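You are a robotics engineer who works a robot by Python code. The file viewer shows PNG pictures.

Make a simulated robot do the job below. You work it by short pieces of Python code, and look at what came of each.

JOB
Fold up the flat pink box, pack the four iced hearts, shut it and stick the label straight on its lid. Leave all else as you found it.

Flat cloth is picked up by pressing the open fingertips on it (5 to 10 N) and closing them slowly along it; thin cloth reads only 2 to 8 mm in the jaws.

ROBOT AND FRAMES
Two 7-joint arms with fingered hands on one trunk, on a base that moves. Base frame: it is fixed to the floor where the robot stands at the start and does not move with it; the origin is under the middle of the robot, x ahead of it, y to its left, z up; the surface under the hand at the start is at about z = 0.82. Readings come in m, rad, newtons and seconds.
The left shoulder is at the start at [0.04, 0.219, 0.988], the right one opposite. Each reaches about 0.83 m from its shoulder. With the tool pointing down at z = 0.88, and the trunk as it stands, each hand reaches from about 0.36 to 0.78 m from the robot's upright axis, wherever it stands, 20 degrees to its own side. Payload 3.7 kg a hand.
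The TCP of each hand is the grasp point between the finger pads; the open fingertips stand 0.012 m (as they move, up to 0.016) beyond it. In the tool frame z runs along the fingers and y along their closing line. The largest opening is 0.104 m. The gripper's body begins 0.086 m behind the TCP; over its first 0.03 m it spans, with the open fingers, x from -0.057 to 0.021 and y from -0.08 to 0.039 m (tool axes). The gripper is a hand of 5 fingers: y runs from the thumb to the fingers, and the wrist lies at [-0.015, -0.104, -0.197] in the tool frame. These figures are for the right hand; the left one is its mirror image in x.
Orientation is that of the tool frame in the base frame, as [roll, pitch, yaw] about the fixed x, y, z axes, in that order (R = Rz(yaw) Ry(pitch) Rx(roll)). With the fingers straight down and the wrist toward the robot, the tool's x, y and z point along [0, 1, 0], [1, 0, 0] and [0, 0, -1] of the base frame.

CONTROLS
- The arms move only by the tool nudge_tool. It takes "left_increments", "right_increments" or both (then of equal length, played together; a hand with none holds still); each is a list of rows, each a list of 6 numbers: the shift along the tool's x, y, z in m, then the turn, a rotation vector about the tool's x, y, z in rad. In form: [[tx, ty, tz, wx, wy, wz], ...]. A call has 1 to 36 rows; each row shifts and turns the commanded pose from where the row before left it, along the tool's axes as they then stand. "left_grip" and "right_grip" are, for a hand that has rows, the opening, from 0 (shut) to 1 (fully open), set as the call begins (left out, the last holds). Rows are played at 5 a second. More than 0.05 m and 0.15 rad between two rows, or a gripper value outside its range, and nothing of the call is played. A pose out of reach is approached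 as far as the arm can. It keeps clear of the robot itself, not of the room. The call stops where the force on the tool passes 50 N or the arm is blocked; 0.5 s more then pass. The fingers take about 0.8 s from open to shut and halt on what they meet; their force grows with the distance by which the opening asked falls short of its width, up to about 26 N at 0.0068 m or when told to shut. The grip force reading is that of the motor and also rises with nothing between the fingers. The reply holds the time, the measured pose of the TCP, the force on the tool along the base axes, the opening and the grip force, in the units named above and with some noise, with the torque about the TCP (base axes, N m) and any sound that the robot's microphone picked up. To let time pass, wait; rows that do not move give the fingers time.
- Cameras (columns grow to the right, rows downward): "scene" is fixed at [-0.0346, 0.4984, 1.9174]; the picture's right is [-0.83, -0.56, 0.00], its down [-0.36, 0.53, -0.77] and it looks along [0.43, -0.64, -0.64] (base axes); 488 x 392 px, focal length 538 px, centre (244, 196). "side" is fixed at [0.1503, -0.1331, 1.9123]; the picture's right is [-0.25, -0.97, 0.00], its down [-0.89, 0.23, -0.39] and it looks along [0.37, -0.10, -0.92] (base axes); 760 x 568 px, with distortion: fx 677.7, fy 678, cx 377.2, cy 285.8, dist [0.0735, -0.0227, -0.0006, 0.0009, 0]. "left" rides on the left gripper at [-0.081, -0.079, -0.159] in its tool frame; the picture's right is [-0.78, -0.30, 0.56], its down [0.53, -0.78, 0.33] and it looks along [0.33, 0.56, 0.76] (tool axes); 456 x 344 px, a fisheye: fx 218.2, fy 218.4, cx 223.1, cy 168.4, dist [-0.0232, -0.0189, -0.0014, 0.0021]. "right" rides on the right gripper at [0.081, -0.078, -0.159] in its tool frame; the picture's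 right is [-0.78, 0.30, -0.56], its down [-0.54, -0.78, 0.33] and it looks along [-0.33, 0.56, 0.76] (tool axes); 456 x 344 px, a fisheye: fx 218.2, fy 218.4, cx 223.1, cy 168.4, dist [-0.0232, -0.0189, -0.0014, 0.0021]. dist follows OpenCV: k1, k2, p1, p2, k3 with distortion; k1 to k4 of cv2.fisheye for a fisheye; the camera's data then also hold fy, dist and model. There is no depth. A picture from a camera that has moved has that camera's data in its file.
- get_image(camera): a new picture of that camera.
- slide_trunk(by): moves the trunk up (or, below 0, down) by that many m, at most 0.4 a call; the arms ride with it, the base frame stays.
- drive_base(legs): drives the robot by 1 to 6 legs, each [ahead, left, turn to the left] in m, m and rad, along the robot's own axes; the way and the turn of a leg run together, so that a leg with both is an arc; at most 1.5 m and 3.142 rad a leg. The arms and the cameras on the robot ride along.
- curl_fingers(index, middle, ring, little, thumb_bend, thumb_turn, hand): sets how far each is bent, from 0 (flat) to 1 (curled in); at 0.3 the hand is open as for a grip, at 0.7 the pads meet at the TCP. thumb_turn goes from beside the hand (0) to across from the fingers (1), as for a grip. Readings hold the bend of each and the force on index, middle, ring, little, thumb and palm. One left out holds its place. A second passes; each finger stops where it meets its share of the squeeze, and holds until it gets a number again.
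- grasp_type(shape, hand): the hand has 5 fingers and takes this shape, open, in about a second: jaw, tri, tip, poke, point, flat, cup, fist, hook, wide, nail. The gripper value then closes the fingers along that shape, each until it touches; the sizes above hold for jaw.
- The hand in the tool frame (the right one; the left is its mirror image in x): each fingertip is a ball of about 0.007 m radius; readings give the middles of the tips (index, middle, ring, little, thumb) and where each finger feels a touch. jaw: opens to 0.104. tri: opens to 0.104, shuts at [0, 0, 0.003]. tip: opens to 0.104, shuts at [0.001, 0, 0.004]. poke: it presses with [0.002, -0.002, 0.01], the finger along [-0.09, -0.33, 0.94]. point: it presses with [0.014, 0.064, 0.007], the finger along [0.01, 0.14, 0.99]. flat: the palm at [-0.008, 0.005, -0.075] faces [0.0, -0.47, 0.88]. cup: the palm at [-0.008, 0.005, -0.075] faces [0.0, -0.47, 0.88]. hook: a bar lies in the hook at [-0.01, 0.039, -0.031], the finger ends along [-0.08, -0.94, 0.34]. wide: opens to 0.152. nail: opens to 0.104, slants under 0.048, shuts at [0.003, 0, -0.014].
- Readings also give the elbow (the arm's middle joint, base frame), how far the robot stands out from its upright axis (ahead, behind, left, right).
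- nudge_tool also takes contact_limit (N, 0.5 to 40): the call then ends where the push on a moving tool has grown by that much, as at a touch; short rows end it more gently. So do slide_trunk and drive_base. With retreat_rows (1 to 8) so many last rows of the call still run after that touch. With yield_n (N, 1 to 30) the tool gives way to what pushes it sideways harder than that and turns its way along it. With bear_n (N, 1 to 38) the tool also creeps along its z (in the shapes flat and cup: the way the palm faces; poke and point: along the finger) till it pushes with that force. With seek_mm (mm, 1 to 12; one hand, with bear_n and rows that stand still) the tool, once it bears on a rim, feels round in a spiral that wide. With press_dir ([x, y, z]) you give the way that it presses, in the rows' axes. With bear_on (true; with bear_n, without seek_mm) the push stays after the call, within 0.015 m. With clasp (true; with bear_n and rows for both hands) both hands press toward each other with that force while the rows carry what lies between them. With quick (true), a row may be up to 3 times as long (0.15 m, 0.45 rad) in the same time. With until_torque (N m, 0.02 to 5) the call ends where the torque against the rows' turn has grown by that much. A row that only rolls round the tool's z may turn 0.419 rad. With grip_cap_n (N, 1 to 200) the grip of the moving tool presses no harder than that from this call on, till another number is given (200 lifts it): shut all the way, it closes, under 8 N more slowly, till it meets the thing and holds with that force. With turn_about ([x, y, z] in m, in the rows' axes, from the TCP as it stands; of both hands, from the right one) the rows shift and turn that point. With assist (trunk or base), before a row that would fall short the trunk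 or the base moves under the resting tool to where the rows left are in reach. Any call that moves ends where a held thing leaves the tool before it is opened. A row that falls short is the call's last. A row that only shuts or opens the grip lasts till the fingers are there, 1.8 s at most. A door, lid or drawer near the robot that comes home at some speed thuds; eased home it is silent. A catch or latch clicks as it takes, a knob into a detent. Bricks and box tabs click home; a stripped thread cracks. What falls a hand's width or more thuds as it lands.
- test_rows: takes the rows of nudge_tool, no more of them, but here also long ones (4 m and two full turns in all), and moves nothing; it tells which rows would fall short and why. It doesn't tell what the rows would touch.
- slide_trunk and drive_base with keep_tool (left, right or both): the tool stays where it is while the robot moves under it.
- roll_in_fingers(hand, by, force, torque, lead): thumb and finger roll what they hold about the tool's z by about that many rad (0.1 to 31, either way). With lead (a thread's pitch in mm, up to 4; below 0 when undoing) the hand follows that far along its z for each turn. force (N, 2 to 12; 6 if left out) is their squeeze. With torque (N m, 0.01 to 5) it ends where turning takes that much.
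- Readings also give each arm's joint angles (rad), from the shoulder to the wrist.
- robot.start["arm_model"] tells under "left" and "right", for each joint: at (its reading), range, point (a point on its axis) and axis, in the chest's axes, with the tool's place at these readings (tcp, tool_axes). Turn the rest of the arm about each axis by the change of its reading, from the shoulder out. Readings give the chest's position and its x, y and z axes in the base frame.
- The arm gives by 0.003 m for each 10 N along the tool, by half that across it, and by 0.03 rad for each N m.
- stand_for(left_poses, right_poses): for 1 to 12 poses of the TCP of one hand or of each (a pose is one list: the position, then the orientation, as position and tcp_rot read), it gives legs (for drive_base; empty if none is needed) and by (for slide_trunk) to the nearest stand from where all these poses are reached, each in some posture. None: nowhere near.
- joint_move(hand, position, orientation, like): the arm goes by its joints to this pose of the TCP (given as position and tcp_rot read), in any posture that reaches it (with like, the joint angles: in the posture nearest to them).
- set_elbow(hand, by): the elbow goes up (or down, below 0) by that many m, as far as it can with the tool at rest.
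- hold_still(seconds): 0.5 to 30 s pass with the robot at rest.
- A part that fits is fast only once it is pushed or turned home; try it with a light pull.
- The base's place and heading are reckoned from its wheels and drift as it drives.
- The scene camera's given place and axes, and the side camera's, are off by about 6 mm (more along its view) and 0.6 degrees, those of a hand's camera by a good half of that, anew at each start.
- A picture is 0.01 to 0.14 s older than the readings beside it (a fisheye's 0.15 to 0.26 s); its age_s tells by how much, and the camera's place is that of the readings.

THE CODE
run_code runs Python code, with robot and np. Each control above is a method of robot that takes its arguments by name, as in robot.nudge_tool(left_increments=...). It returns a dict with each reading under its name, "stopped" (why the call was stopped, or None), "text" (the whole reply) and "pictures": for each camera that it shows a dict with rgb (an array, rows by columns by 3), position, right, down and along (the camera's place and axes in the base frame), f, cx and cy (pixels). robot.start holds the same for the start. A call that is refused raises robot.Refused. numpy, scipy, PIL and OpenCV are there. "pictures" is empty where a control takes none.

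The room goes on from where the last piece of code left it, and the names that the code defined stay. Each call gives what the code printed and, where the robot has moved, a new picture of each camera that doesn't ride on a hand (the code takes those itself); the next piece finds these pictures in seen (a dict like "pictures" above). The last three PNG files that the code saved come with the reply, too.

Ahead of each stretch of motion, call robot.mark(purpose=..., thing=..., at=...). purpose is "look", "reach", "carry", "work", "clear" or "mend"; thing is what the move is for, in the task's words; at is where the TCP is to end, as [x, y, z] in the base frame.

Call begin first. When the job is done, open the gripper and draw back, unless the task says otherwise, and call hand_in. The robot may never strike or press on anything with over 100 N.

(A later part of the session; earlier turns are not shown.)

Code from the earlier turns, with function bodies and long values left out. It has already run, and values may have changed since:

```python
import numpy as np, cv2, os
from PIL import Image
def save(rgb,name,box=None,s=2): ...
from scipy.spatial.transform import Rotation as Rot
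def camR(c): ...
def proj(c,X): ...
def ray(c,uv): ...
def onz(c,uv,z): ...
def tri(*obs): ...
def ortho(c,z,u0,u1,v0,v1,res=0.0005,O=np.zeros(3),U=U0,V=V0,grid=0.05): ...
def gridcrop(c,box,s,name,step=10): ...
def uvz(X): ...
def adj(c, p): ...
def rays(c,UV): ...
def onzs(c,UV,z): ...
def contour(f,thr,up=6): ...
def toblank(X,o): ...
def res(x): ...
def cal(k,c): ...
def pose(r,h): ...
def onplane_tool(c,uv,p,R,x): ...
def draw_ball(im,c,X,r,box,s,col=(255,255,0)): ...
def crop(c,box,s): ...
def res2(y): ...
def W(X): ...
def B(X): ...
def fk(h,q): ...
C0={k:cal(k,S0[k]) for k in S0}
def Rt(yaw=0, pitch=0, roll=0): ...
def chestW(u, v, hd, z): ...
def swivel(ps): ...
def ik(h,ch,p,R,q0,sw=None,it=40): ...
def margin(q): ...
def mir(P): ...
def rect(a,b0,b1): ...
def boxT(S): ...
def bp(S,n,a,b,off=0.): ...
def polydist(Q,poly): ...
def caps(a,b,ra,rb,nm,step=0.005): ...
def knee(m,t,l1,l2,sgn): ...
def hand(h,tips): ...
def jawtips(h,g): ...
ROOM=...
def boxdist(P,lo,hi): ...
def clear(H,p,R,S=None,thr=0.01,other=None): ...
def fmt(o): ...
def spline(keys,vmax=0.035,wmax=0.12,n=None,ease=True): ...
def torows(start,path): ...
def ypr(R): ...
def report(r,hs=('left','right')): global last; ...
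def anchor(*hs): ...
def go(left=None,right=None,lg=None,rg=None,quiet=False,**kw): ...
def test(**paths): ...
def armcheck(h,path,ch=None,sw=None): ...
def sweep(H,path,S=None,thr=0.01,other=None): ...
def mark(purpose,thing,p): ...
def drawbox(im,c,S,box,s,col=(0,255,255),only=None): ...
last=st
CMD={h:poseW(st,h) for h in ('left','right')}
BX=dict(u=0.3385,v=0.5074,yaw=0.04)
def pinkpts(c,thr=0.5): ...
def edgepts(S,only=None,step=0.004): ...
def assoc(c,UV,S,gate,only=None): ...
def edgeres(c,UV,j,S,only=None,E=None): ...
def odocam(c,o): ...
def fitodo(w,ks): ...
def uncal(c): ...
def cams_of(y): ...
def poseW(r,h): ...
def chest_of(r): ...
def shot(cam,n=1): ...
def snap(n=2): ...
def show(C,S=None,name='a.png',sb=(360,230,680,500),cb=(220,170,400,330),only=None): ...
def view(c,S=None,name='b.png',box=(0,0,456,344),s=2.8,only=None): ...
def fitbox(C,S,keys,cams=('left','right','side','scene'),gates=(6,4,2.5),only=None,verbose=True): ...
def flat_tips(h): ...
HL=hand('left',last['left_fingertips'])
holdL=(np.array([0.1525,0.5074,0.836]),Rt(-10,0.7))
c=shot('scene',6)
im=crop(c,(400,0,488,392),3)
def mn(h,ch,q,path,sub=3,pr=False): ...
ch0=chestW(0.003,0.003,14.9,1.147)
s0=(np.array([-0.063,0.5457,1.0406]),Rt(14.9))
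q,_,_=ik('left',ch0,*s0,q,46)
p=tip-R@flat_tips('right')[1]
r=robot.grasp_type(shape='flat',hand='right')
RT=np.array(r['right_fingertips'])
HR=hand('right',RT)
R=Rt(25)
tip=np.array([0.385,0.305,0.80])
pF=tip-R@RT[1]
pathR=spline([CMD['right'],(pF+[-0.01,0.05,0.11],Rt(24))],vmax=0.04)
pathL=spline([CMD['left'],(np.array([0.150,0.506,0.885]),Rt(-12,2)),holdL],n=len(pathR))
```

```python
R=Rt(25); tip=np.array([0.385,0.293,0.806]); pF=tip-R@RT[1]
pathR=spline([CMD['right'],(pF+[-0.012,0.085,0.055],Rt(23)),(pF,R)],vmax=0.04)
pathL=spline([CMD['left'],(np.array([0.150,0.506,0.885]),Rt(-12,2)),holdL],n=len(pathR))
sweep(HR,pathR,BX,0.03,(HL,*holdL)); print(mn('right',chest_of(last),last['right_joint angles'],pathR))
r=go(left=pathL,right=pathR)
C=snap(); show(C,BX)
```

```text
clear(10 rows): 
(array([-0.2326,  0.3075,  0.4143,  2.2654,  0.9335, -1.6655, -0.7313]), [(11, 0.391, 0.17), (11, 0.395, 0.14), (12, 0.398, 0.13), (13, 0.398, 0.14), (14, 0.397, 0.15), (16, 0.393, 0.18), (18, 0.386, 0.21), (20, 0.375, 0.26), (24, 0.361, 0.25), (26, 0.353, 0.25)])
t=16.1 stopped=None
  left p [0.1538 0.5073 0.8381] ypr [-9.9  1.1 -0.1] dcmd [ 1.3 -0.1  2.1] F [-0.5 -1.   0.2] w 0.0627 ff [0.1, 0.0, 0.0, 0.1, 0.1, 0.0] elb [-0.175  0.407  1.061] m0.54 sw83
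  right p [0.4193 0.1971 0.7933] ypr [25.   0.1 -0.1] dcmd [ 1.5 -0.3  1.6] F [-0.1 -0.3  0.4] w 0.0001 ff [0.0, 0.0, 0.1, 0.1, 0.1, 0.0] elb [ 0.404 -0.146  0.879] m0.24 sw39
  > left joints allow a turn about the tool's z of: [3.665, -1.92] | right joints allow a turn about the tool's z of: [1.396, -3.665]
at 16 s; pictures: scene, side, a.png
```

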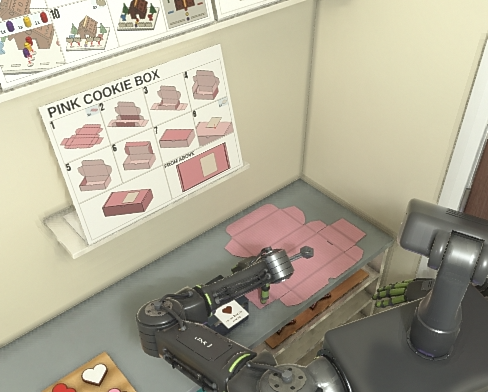

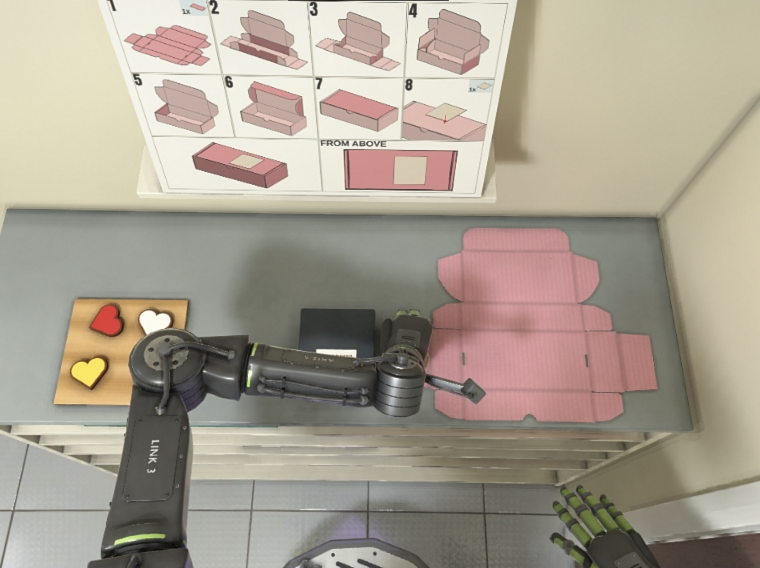

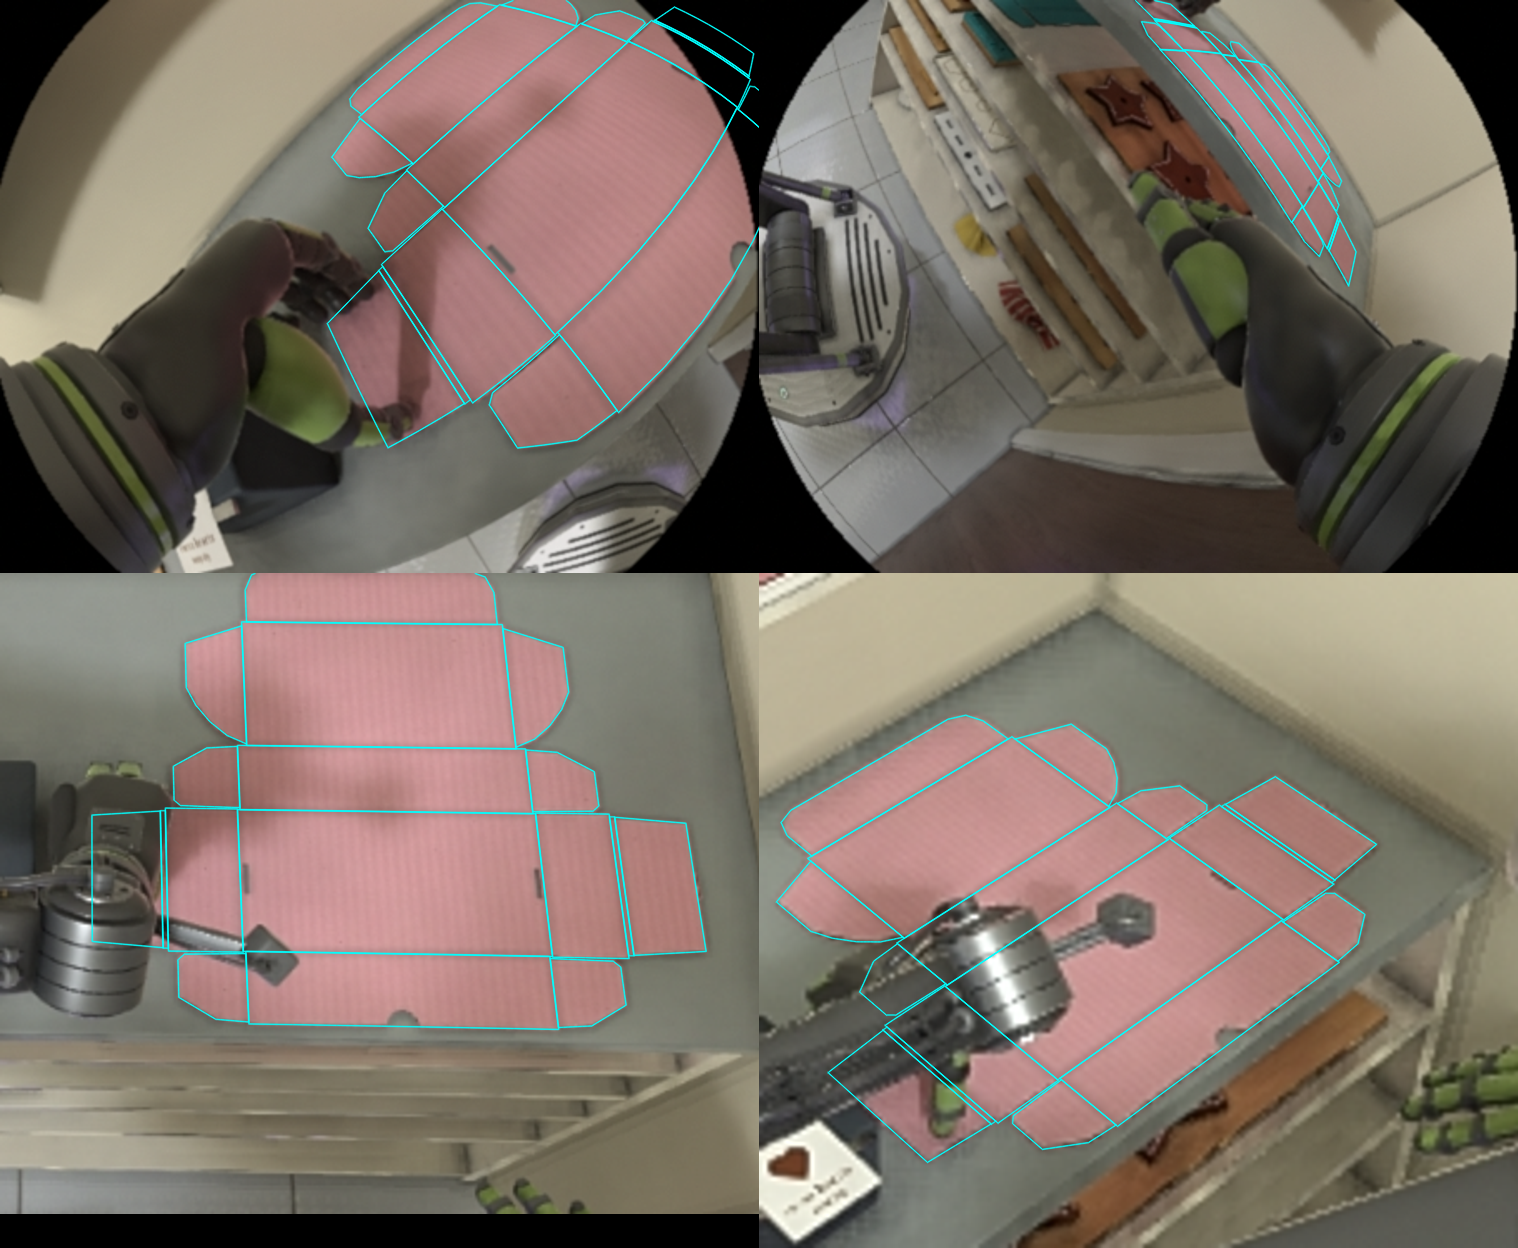

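```python
anchor('left','right')
mark('work','flat pink box',[0.1535,0.415,0.831])
p,R=CMD['left']
r=go(left=[(p-[0,0,0.002*i],R) for i in range(1,6)],contact_limit=4,quiet=True)
print(r['left_fingertips'])
p,R=CMD['left']; print('tip heights',[(p+R@np.array(t))[2].round(4) for t in r['left_fingertips']])
```

```text
t=17.4 stopped=stopped in row 4 (left hand): the force on the tool changed by as much as was asked; the commanded pose now lies on the row's line, as far along as the tool got
  left p [0.1527 0.5068 0.8342] ypr [-9.9  1.1 -0.1] dcmd [-1.1 -0.5  6.1] F [-0.6 -0.3  0.2] w 0.0622 ff [0.0, 0.0, 0.1, 0.0, 0.3, 0.0] elb [-0.18   0.409  1.059] m0.54 sw83
  > left_touch: [-, -, -, -, [-0.004, -0.0438, 0.0121]] | left joints allow a turn about the tool's z of: [3.84, -1.92] | stopped in row 4 (left hand): the force on the tool changed by as much as was asked; the commanded pose now lies on the row's line, as far along as the tool got
[[-0.0064, 0.0376, 0.0046], [0.0104, 0.0379, 0.0042], [0.0263, 0.039, -0.0001], [0.0413, 0.0366, -0.0113], [-0.0002, -0.0383, 0.0026]]
tip heights [np.float64(0.8303), np.float64(0.8307), np.float64(0.8351), np.float64(0.8462), np.float64(0.8309)]
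at 17 s; pictures: scene, side
```

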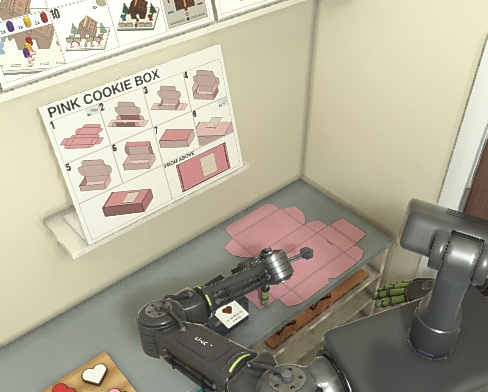

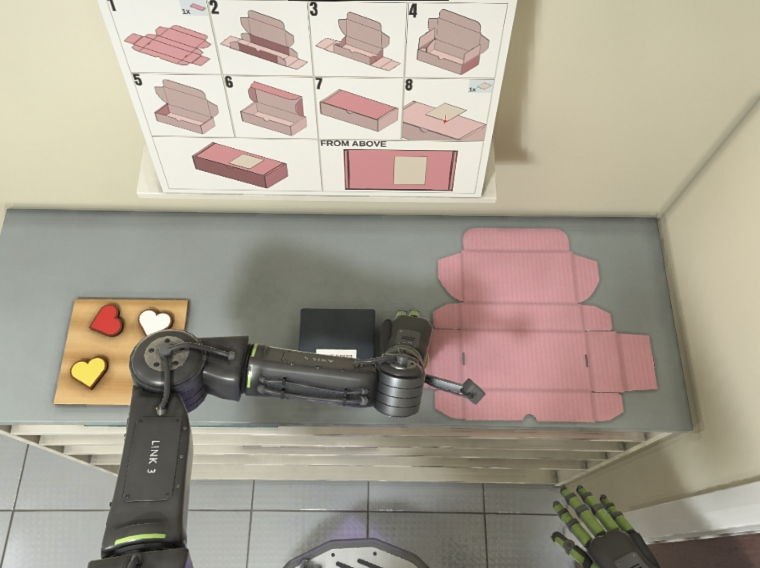

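```python
TZ=0.8198
def about(pose_,c,axis,deg):
    Q=Rot.from_rotvec(np.radians(deg)*np.array(axis,float)).as_matrix(); return (Q@(pose_[0]-c)+c,Q@pose_[1])
p,R=CMD['left']; c=p+R@np.array([-0.004,-0.0438,0.0121])
a=about((p,R),c,R[:,0]*-1,-2.0); print(ypr(a[1]))
a=(a[0]-[0,0,0.001],a[1])
path=spline([(p,R),a],n=2,ease=False)+[a]+spline([a,(a[0]+[0,-0.0915,0],a[1])],vmax=0.014)+[(a[0]+[0,-0.0915,0],a[1])]
r=go(left=path,bear_n=6,bear_on=True,quiet=True)
C=snap(); BX=fitbox(C,dict(BX,v=0.416),['u','v','yaw','tilt','z'],gates=(12,8,4,2.5)); show(C,BX)
```

```text
[-9.9368 -0.9347 -0.0573]
t=20.3 stopped=None
  left p [0.1541 0.4153 0.8344] ypr [-9.7 -0.4 -0.1] dcmd [ 1.3 -0.4  2.7] F [-0.4  1.4  7.5] w 0.0629 ff [1.0, 5.9, 0.0, 0.0, 0.0, 0.1] elb [-0.162  0.407  1.037] m0.31 sw79
  > left_touch: [[-0.0099, 0.0412, 0.0121], [0.0079, 0.0388, 0.0123], -, -, -] | left joints allow a turn about the tool's z of: [4.363, -1.396]
{'u': 0.334, 'v': 0.4167, 'yaw': 2.5, 'tilt': -0.7, 'z': 0.835} med 0.77 {'left': (146, 614), 'right': (240, 317), 'side': (108, 3383), 'scene': (56, 1452)}
at 20 s; pictures: scene, side, a.png
```

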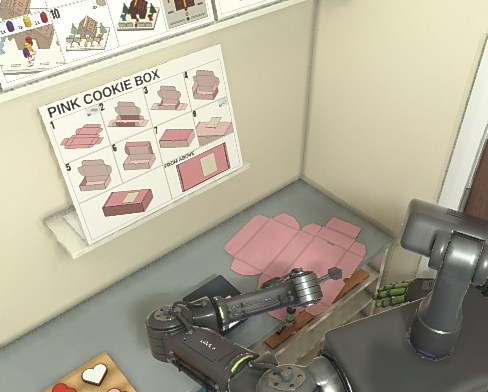

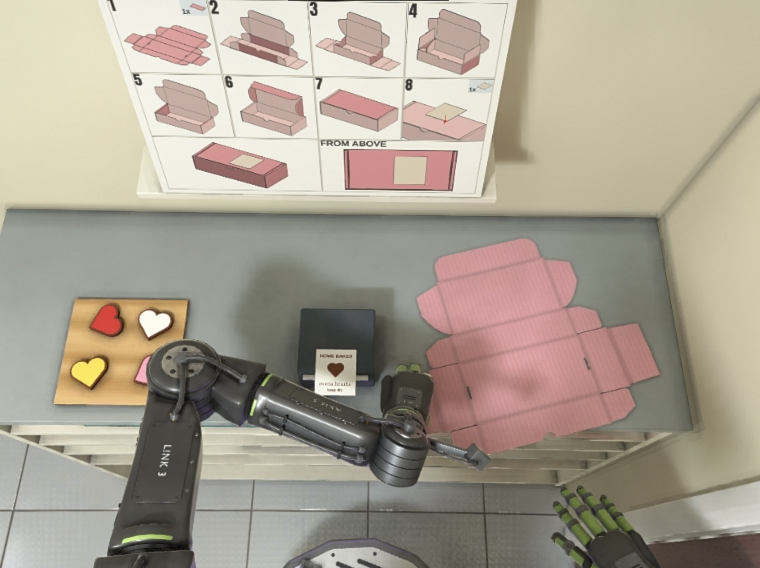

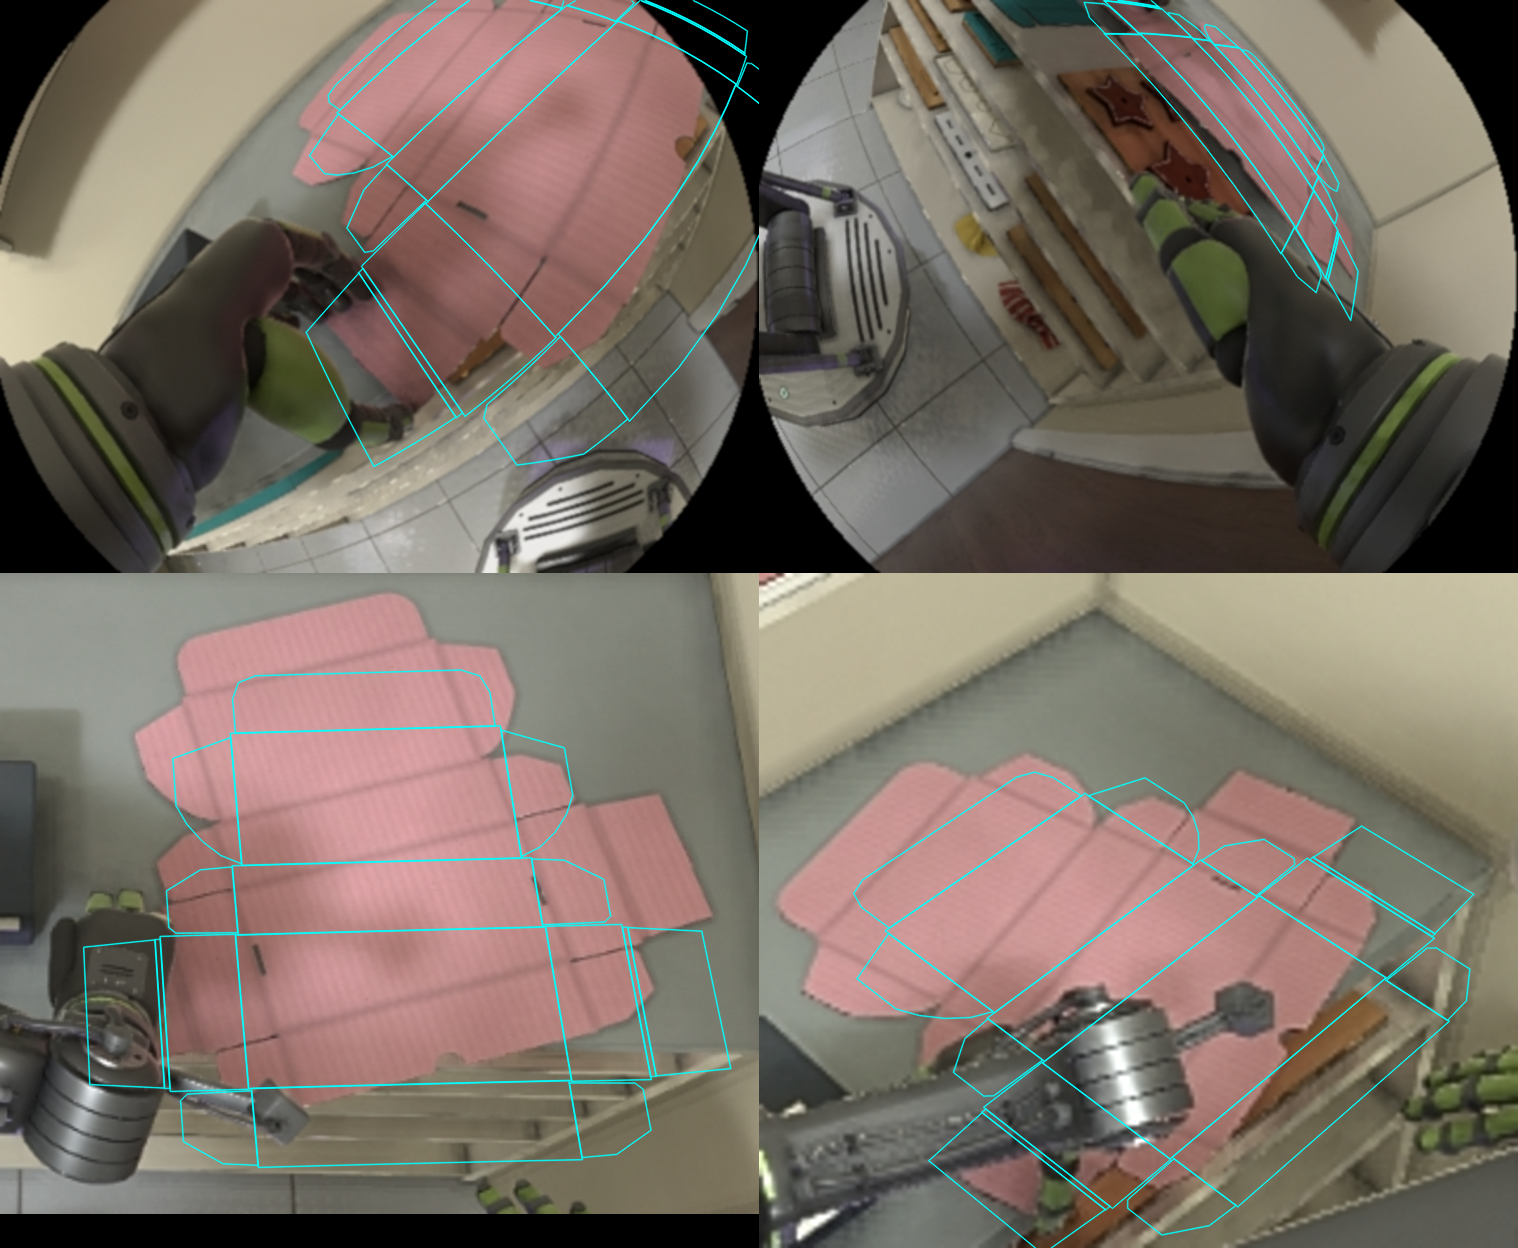

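```python
view(C['left'],None,'b.png',(150,100,330,300),5)
X=W(onz(C['side'],(360+258/2.375,230+(960-573)/2.375),0.821)); Y=W(onz(C['side'],(360+539/2.375,230+(891-573)/2.375),0.821))
m=(X+Y)/2; print(m,np.degrees(np.arctan2(*(Y-X)[1::-1])))
BX=fitbox(C,dict(u=m[0],v=m[1],yaw=np.degrees(np.arctan2(*(Y-X)[1::-1]))),['u','v','yaw']); show(C,BX)
p,R=poseW(last,'left'); Rb,tb=boxT(BX)['base']
for t in ([-0.0099,0.0412,0.0121],[0.0079,0.0388,0.0123],[-0.004,-0.0438,0.0121]): X=p+R@np.array(t); print(X,Rb.T@(X-tb))
```

```text
[0.3413 0.4759 0.821 ] 14.833250493396344
{'u': 0.3421, 'v': 0.4758, 'yaw': 15.2} med 0.28 {'left': (518, 614), 'right': (292, 317), 'side': (666, 3383), 'scene': (309, 1452)}
[0.1707 0.4542 0.822 ] [-0.1711  0.0241  0.0015]
[0.1528 0.4548 0.8219] [-0.1882  0.0294  0.0013]
[0.1506 0.3714 0.8226] [-0.2121 -0.0506  0.002 ]
at 20 s; pictures: b.png, a.png
```

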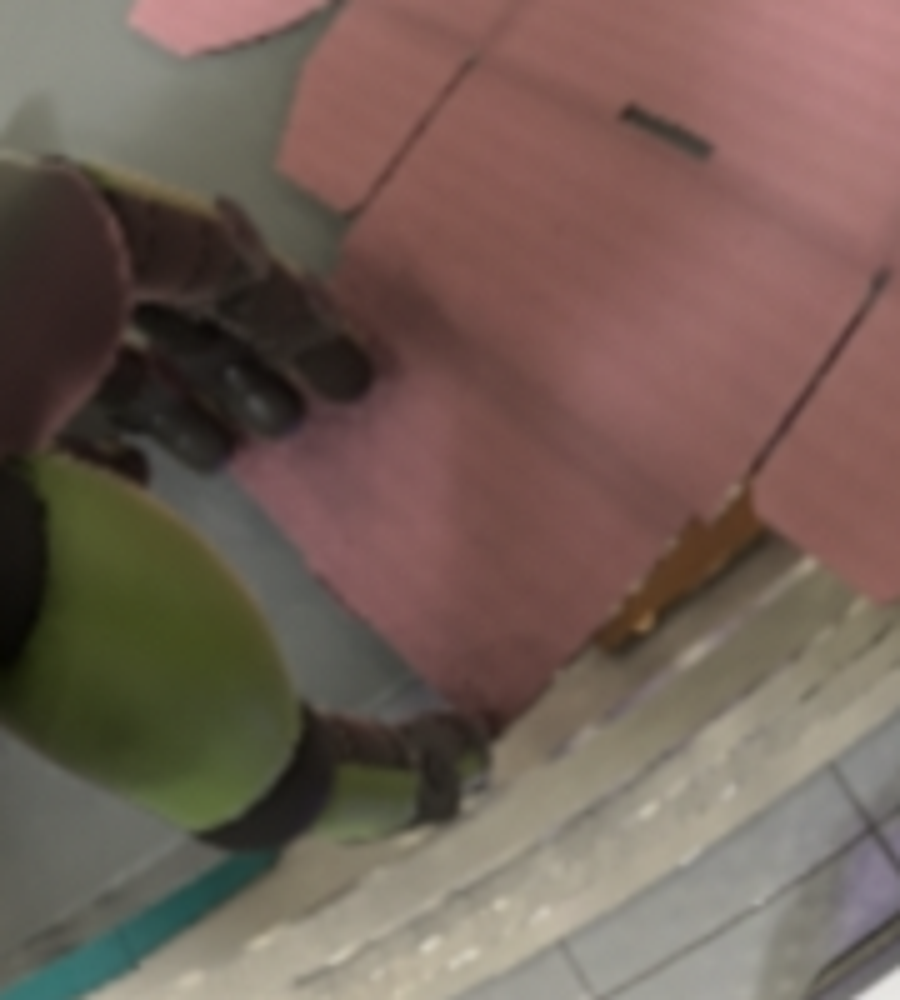

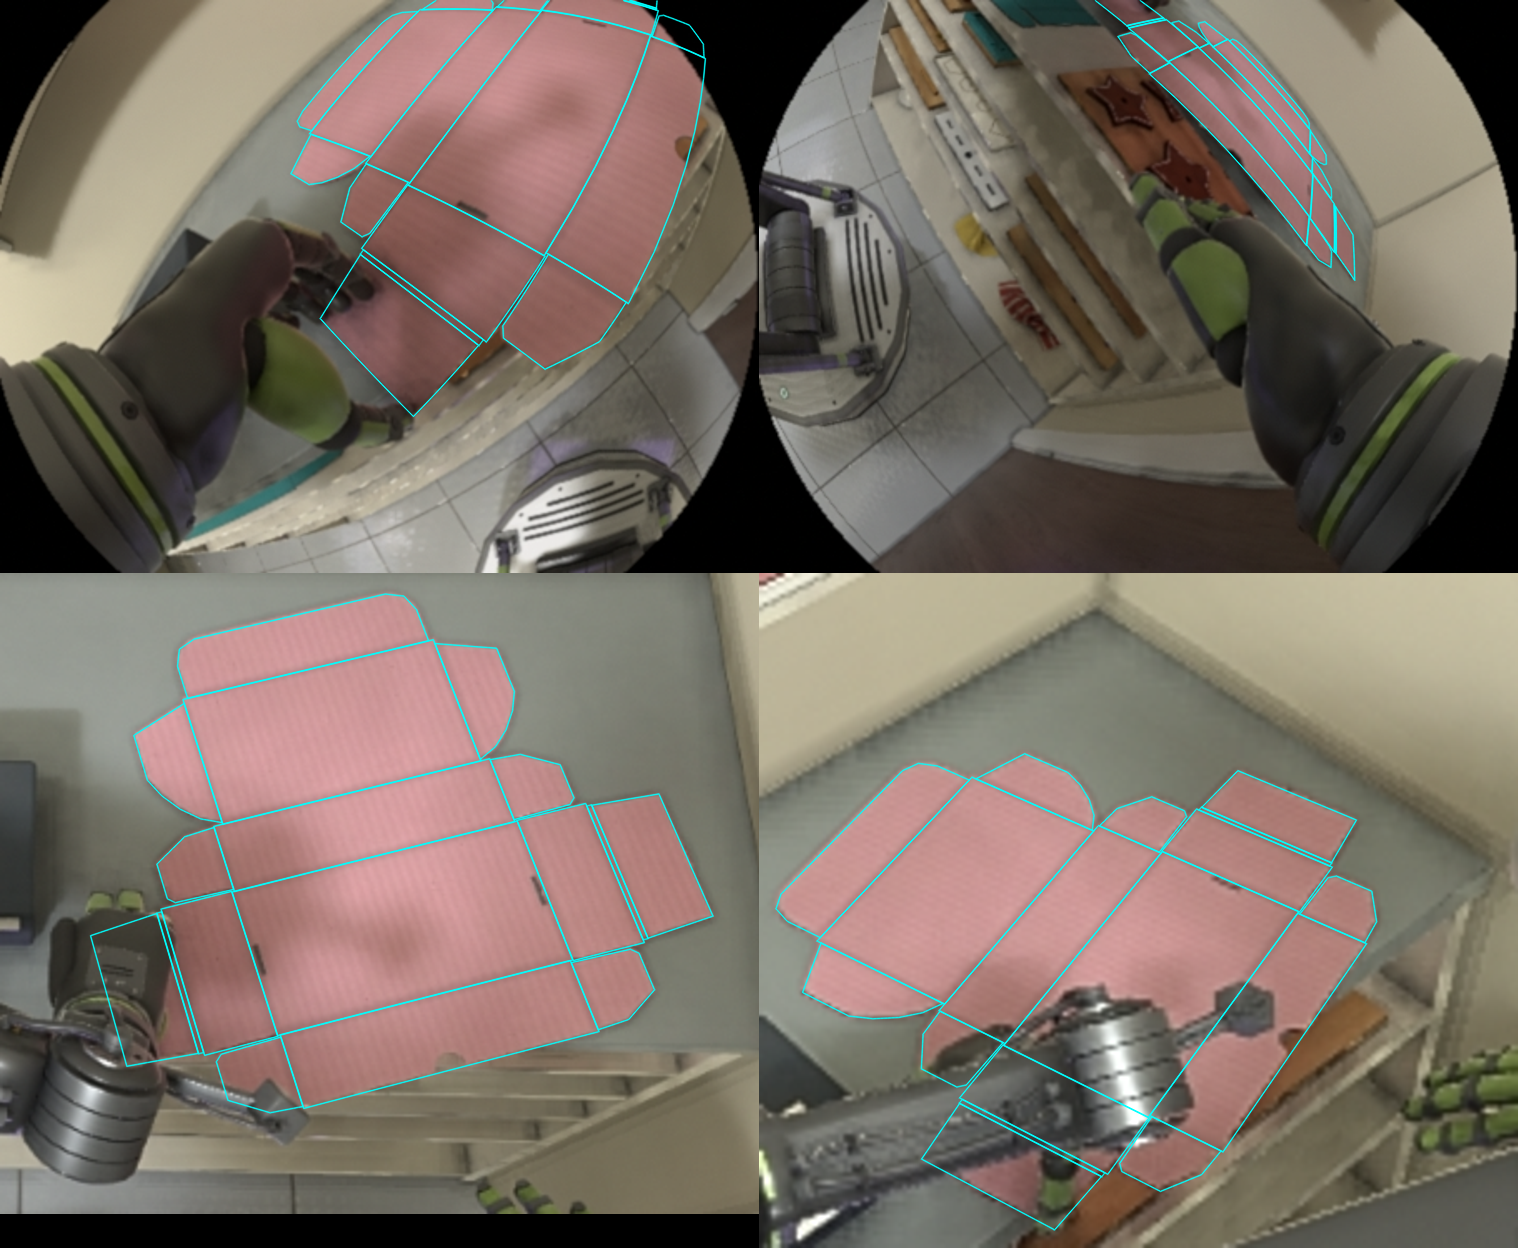

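```python
HL=hand('left',last['left_fingertips'])
def onbox(S,a,b,z,yaw=0,pitch=0,roll=0):
    Rb,tb=boxT(S)['base']; p=Rb@np.array([a,b,0])+tb; p[2]=z; return (p,Rt(S.get('yaw',0)+yaw,pitch,roll))
h0=onbox(BX,-0.02,0.04,0.8345,-85,0.1)
p,R=CMD['left']
path=spline([(p,R),(p+[0.012,0.008,0.016],Rt(-14,0)),(h0[0]+[-0.015,-0.006,0.018],Rt(-64,0)),(h0[0]+[0,0,0.0015],h0[1])],vmax=0.03)
sweep(HL,path[:-1],BX,0.012,(HR,*CMD['right'])); armcheck('left',path)
mark('mend','flat pink box',h0[0])
r=go(left=path,quiet=True)
r=go(left=[CMD['left']]*4,bear_n=10,bear_on=True,quiet=True)
```

```text
clear(9 rows): 
left ik err 0.000 margin 0.33 elbow u max -0.072 [ 1.28  0.17 -1.48  1.19  1.18 -0.86  0.18]
t=22.8 stopped=None
  left p [0.3126 0.5088 0.8336] ypr [-70.    0.1   0.6] dcmd [ 0.2 -0.4 -2.4] F [-0.6  0.   4.4] w 0.0615 ff [1.0, 2.5, 0.1, 0.0, 0.2, 0.0] elb [-0.077  0.411  1.069] m0.58 sw82
  > left_touch: [[-0.0105, 0.04, 0.0121], [0.011, 0.0352, 0.0123], -, -, -] | left joints allow a turn about the tool's z of: [0.873, -1.745]
t=23.9 stopped=None
  left p [0.3136 0.5091 0.8329] ypr [-70.    0.2   0.7] dcmd [ 1.3 -0.  -3.1] F [-2.5 -0.4 10.5] w 0.0622 ff [1.3, 5.7, 0.0, 0.0, 3.1, 0.0] elb [-0.076  0.407  1.066] m0.58 sw82
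  > left_touch: [[-0.0103, 0.0409, 0.0118], [0.0122, 0.0361, 0.0118], -, -, [-0.0035, -0.0423, 0.0113]] | left joints allow a turn about the tool's z of: [0.873, -1.745]
at 24 s; pictures: scene, side
```

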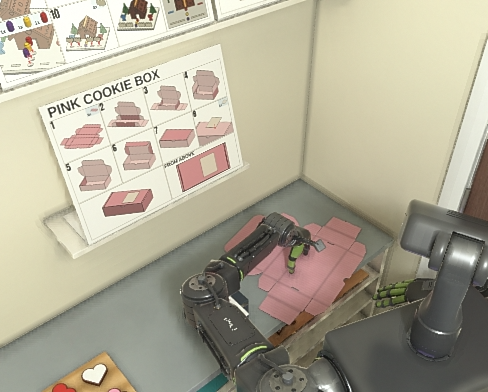

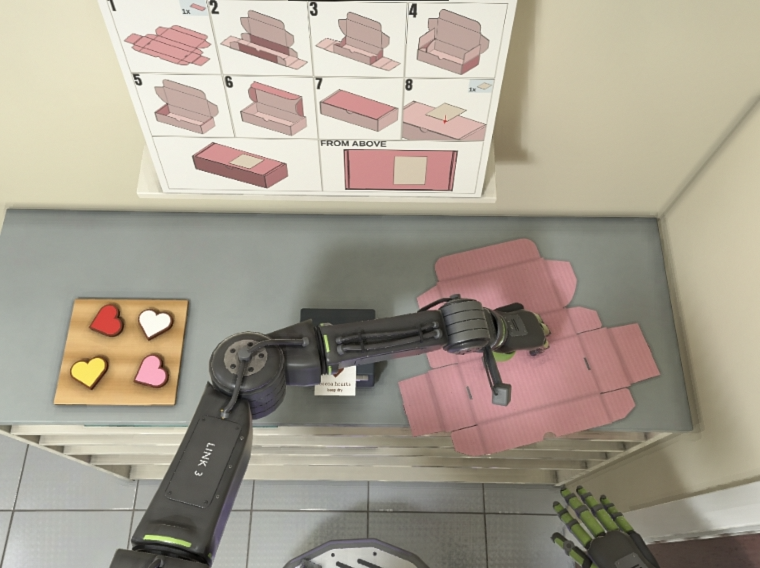

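```python
def anchor(*hs):
    for h in hs:
        p,R=poseW(last,h); F=W(last[h+'_contact_force']); M=W(last[h+'_moment'])
        if np.linalg.norm(F)>2:
            f=R.T@F; p=p-R@(f*[0.00015,0.00015,0.0003]); R=Rot.from_rotvec(-0.03*M).as_matrix()@R
        CMD[h]=(p,R)
anchor('left')
C=snap(1); BX=fitbox(C,BX,['u','v','yaw'])
def carry(pose_,S,u,v,yaw):
    q=about(pose_,np.array([S['u'],S['v'],0.82]),[0,0,1],yaw-S['yaw']); return (q[0]+[u-S['u'],v-S['v'],0],q[1])
g=carry(CMD['left'],BX,0.338,0.415,0)
g=about(g,g[0],-g[1][:,0],0.3)
mark('work','flat pink box',g[0])
r=go(left=spline([CMD['left'],g],vmax=0.012,wmax=0.05)+[g],bear_n=10,bear_on=True,quiet=True)
C=snap(); BX=fitbox(C,dict(BX,u=0.338,v=0.415,yaw=0),['u','v','yaw','F'],gates=(12,8,4,2.5)); show(C,BX)
```

```text
{'u': 0.3423, 'v': 0.4754, 'yaw': 15.1} med 0.41 {'left': (597, 876), 'right': (299, 328), 'side': (775, 3667), 'scene': (285, 1523)}
t=26.1 stopped=None
  left p [0.3194 0.4561 0.8328] ypr [-85.2   0.3   0.7] dcmd [-0.   1.1  3.1] F [-1.9  2.6 10.7] w 0.0579 ff [0.0, 3.3, 0.1, 0.1, 6.7, 0.0] elb [-0.08   0.407  1.059] m0.59 sw80
  > left_touch: [-, [0.0124, 0.0358, 0.0123], -, -, [-0.0015, -0.0413, 0.0105]] | left joints allow a turn about the tool's z of: [0.873, -2.094]
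{'u': 0.342, 'v': 0.418, 'yaw': 3.2, 'F': 3.4} med 0.72 {'left': (163, 800), 'right': (107, 311), 'side': (87, 3570), 'scene': (96, 1483)}
at 26 s; pictures: scene, side, a.png
```

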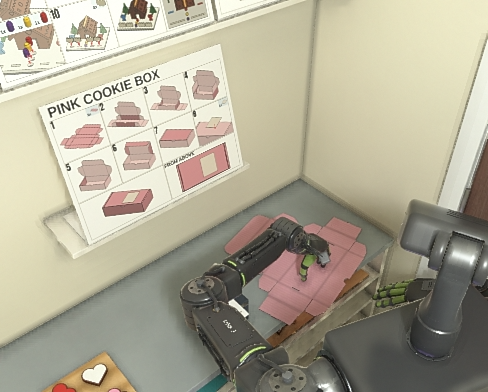

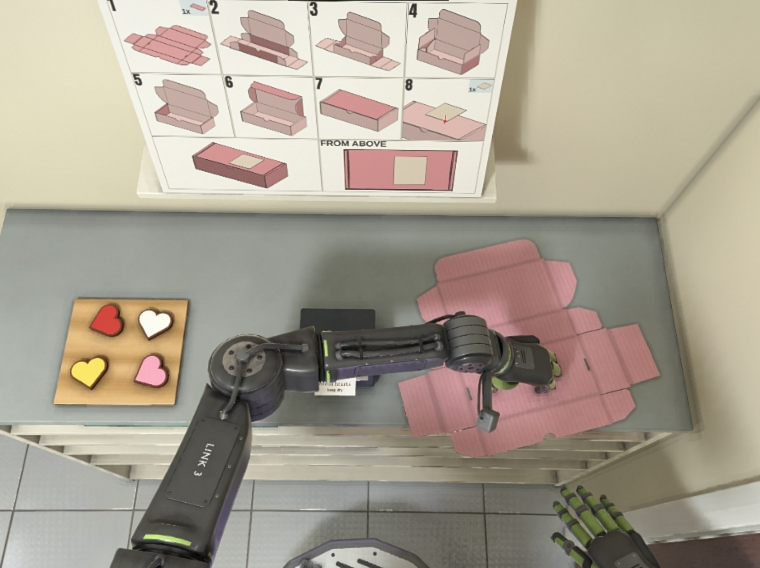

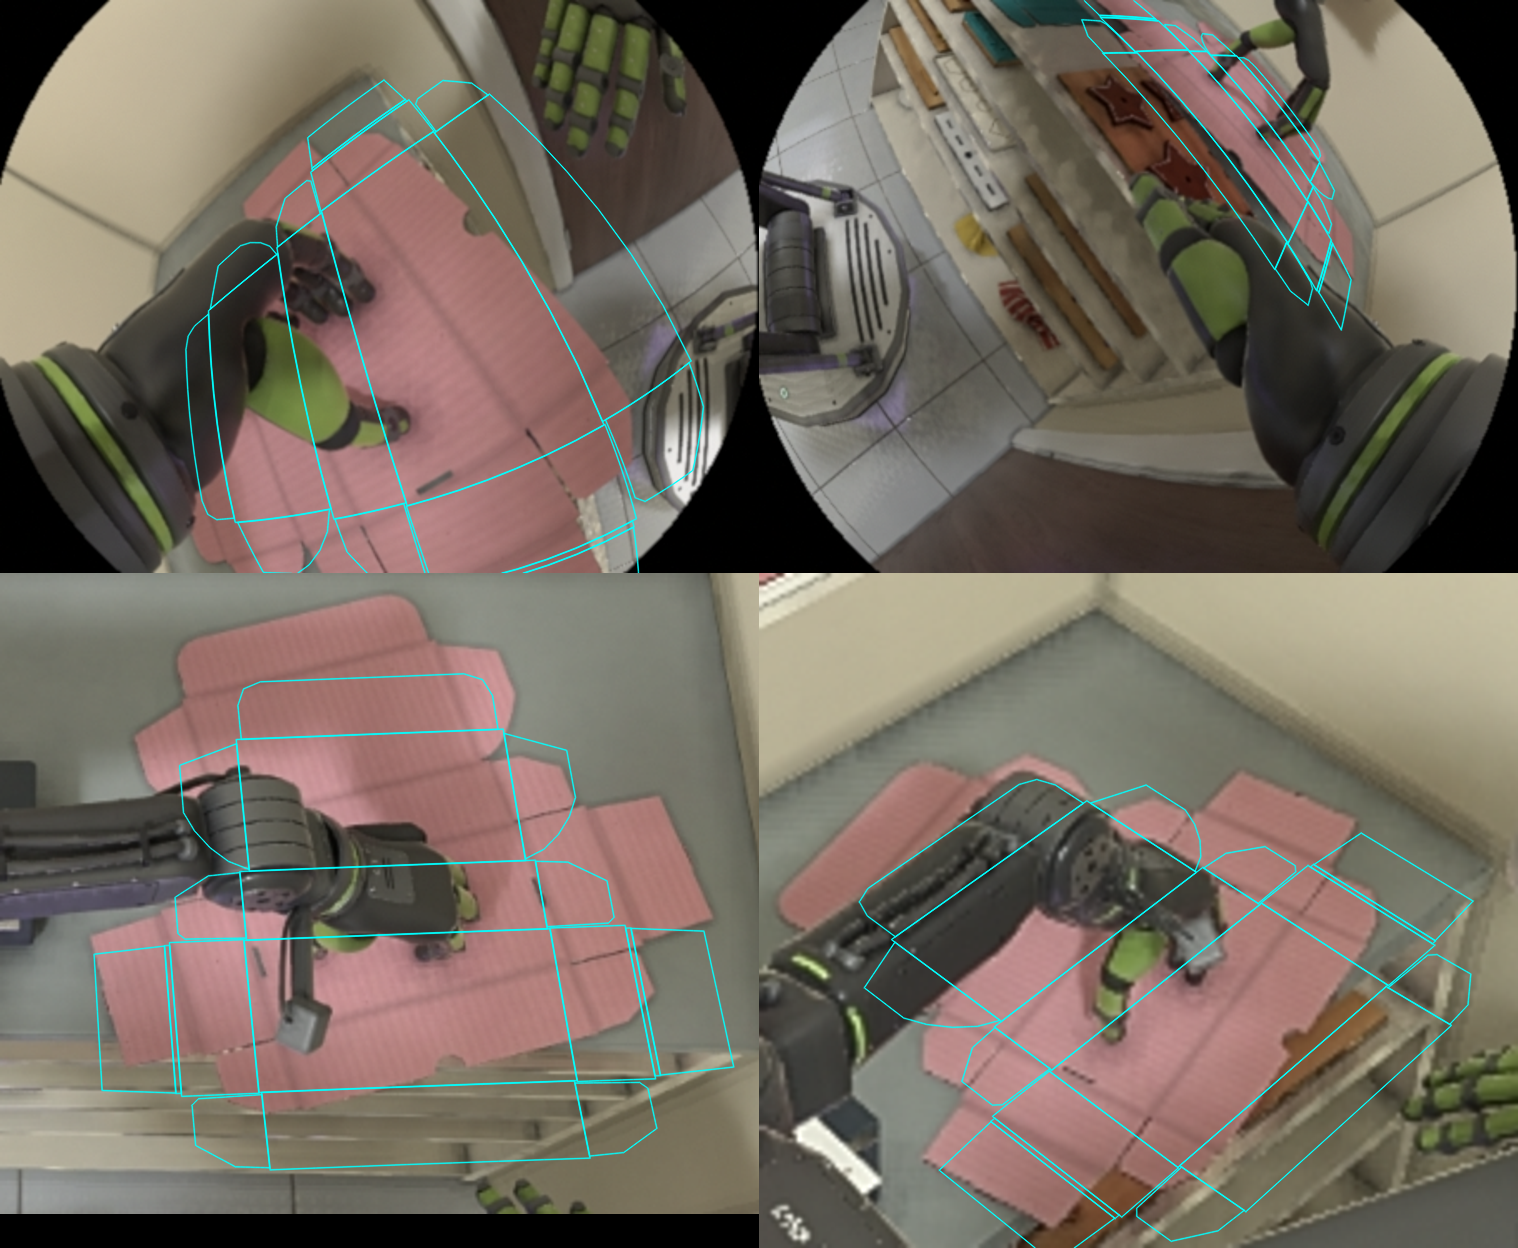

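```python
BX=fitbox(C,dict(u=0.3423,v=0.4754,yaw=15.1),['u','v','yaw'])
anchor('left')
h0=onbox(BX,-0.015,0.04,0.842,-85,0.0)
mark('mend','flat pink box',h0[0])
p,R=CMD['left']
r=go(left=spline([(p,R),(p+[0,0.008,0.011],R),h0],vmax=0.03),quiet=True)
r=robot.grasp_type(shape='wide',hand='left'); report(r,('left',)); LT=np.array(r['left_fingertips']); print(LT,r['left_bend'])
```

```text
{'u': 0.342, 'v': 0.474, 'yaw': 15.1} med 0.34 {'left': (473, 800), 'right': (280, 311), 'side': (778, 3570), 'scene': (305, 1483)}
t=27.0 stopped=stopped in row 3 (left hand): the held thing left the tool; the commanded pose is now the measured one
  left p [0.3193 0.462  0.8371] ypr [-84.9  -0.    0.8] dcmd [  2.2 -46.7  -4.9] F [-0.6 -0.9  0. ] w 0.0617 ff [0.0, 0.0, 0.0, 0.0, 0.0, 0.0] elb [-0.078  0.408  1.058] m0.58 sw80
  > left joints allow a turn about the tool's z of: [0.873, -2.094] | stopped in row 3 (left hand): the held thing left the tool; the commanded pose is now the measured one
t=27.9 stopped=None
  left p [0.319  0.4624 0.8372] ypr [-84.9  -0.    0.8] dcmd [-0.2  0.5  0.1] F [-0.5  0.3  0.2] w 0.1499 ff [0.1, 0.1, 0.0, 0.0, 0.0, 0.1] elb [-0.079  0.405  1.057] m0.58 sw80
[[-0.0059  0.0809 -0.0143]
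 [ 0.0109  0.0806 -0.011 ]
 [ 0.0284  0.0812 -0.0153]
 [ 0.0452  0.0749 -0.0352]
 [ 0.0001 -0.0826 -0.0151]] [0.15, 0.17, 0.15, 0.04, 0.0, 1.0]
at 28 s; pictures: scene, side
```

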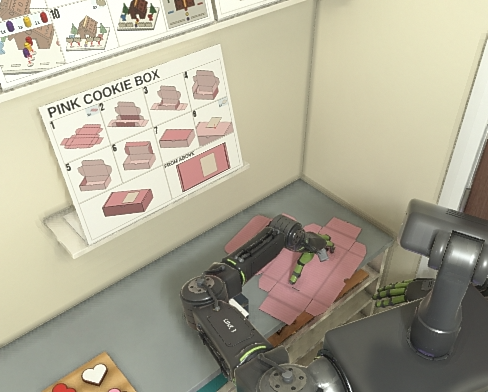

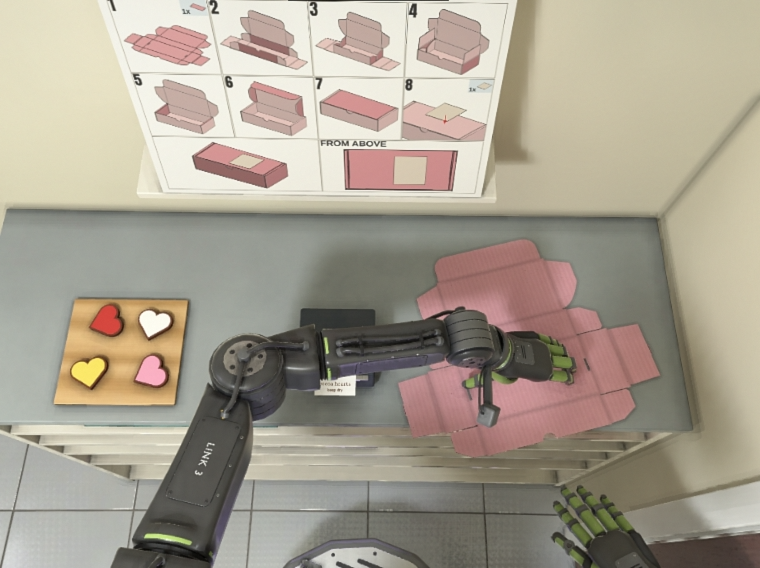

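```python
anchor('left'); HL=hand('left',LT)
h0=onbox(BX,-0.012,0.038,0.8175,-87,1.0)
p,R=CMD['left']
path=spline([(p,R),(h0[0]+[0,-0.006,0.008],h0[1]),h0],vmax=0.025); sweep(HL,path,BX,0.006)
r=go(left=path,quiet=True)
r=go(left=[CMD['left']]*4,bear_n=8,bear_on=True,quiet=True)
```

```text
clear(4 rows): K/middle:2@3 K/ring:6@3 base/index:5@3 base/middle:2@3 base/thumb:3@3 counter/middle:3@3 counter/thumb:5@3
t=29.1 stopped=None
  left p [0.3208 0.5074 0.8147] ypr [-72.    0.8   0.1] dcmd [ 0.2 -0.2 -2.8] F [-0.7  0.3  0.2] w 0.152 ff [0.0, 0.0, 0.0, 0.0, 0.2, 0.0] elb [-0.071  0.403  1.051] m0.56 sw80
  > left joints allow a turn about the tool's z of: [0.698, -1.745]
t=30.3 stopped=None
  left p [0.3206 0.5079 0.8129] ypr [-71.9   1.1  -0.1] dcmd [ 0.1  0.4 -4.6] F [-0.9 -0.5  7.8] w 0.152 ff [0.0, 3.2, 0.0, 0.0, 4.4, 0.1] elb [-0.066  0.402  1.052] m0.56 sw80
  > left_touch: [-, [0.0113, 0.0872, -0.007], -, -, [-0.0003, -0.084, -0.0098]] | left joints allow a turn about the tool's z of: [0.698, -1.745]
at 30 s; pictures: scene, side
```

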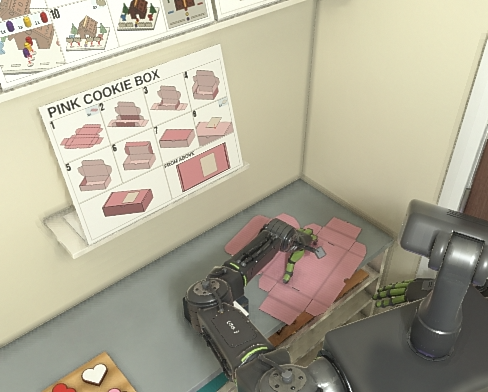

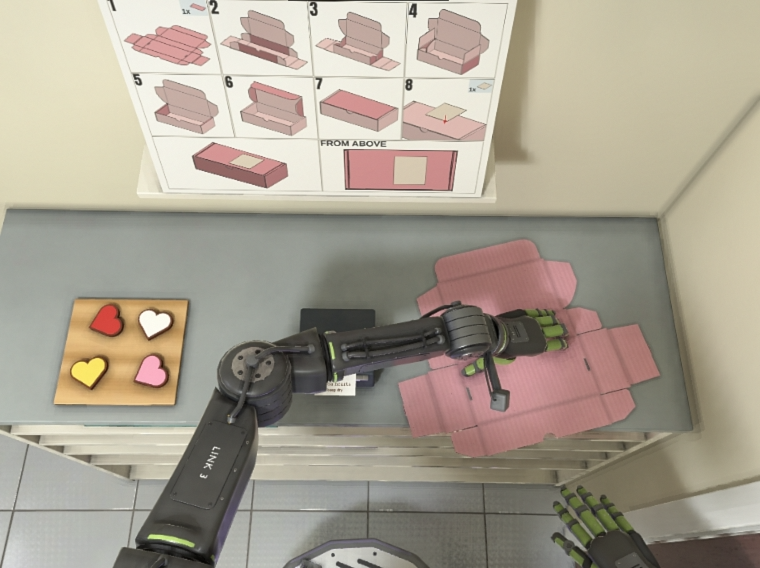

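```python
print(last['left_fingertips'])
g=carry(CMD['left'],BX,0.338,0.415,0)
mark('work','flat pink box',g[0])
r=go(left=spline([CMD['left'],g],vmax=0.012,wmax=0.05)+[g],bear_n=8,bear_on=True,quiet=True)
C=snap(); BX=fitbox(C,dict(BX,u=0.338,v=0.415,yaw=0),['u','v','yaw','F'],gates=(12,8,4,2.5)); show(C,BX)
```

```text
[[-0.0063, 0.082, -0.0151], [0.0114, 0.0826, -0.0144], [0.0277, 0.0832, -0.0169], [0.0469, 0.0783, -0.0396], [0.0008, -0.084, -0.0162]]
t=32.4 stopped=None
  left p [0.3259 0.4549 0.8135] ypr [-87.2   1.2  -0.1] dcmd [-0.4  1.5  2.9] F [-1.7  3.9  9.6] w 0.152 ff [0.1, 3.1, 0.0, 0.0, 6.0, 0.0] elb [-0.073  0.4    1.039] m0.56 sw78
  > left_touch: [-, [0.0086, 0.0867, -0.0056], -, -, [0.0011, -0.0841, -0.0102]] | left joints allow a turn about the tool's z of: [0.873, -2.094]
{'u': 0.3415, 'v': 0.4297, 'yaw': 5.7, 'F': 2.8} med 0.35 {'left': (521, 904), 'right': (233, 284), 'side': (796, 3612), 'scene': (334, 1491)}
at 32 s; pictures: scene, side, a.png
```

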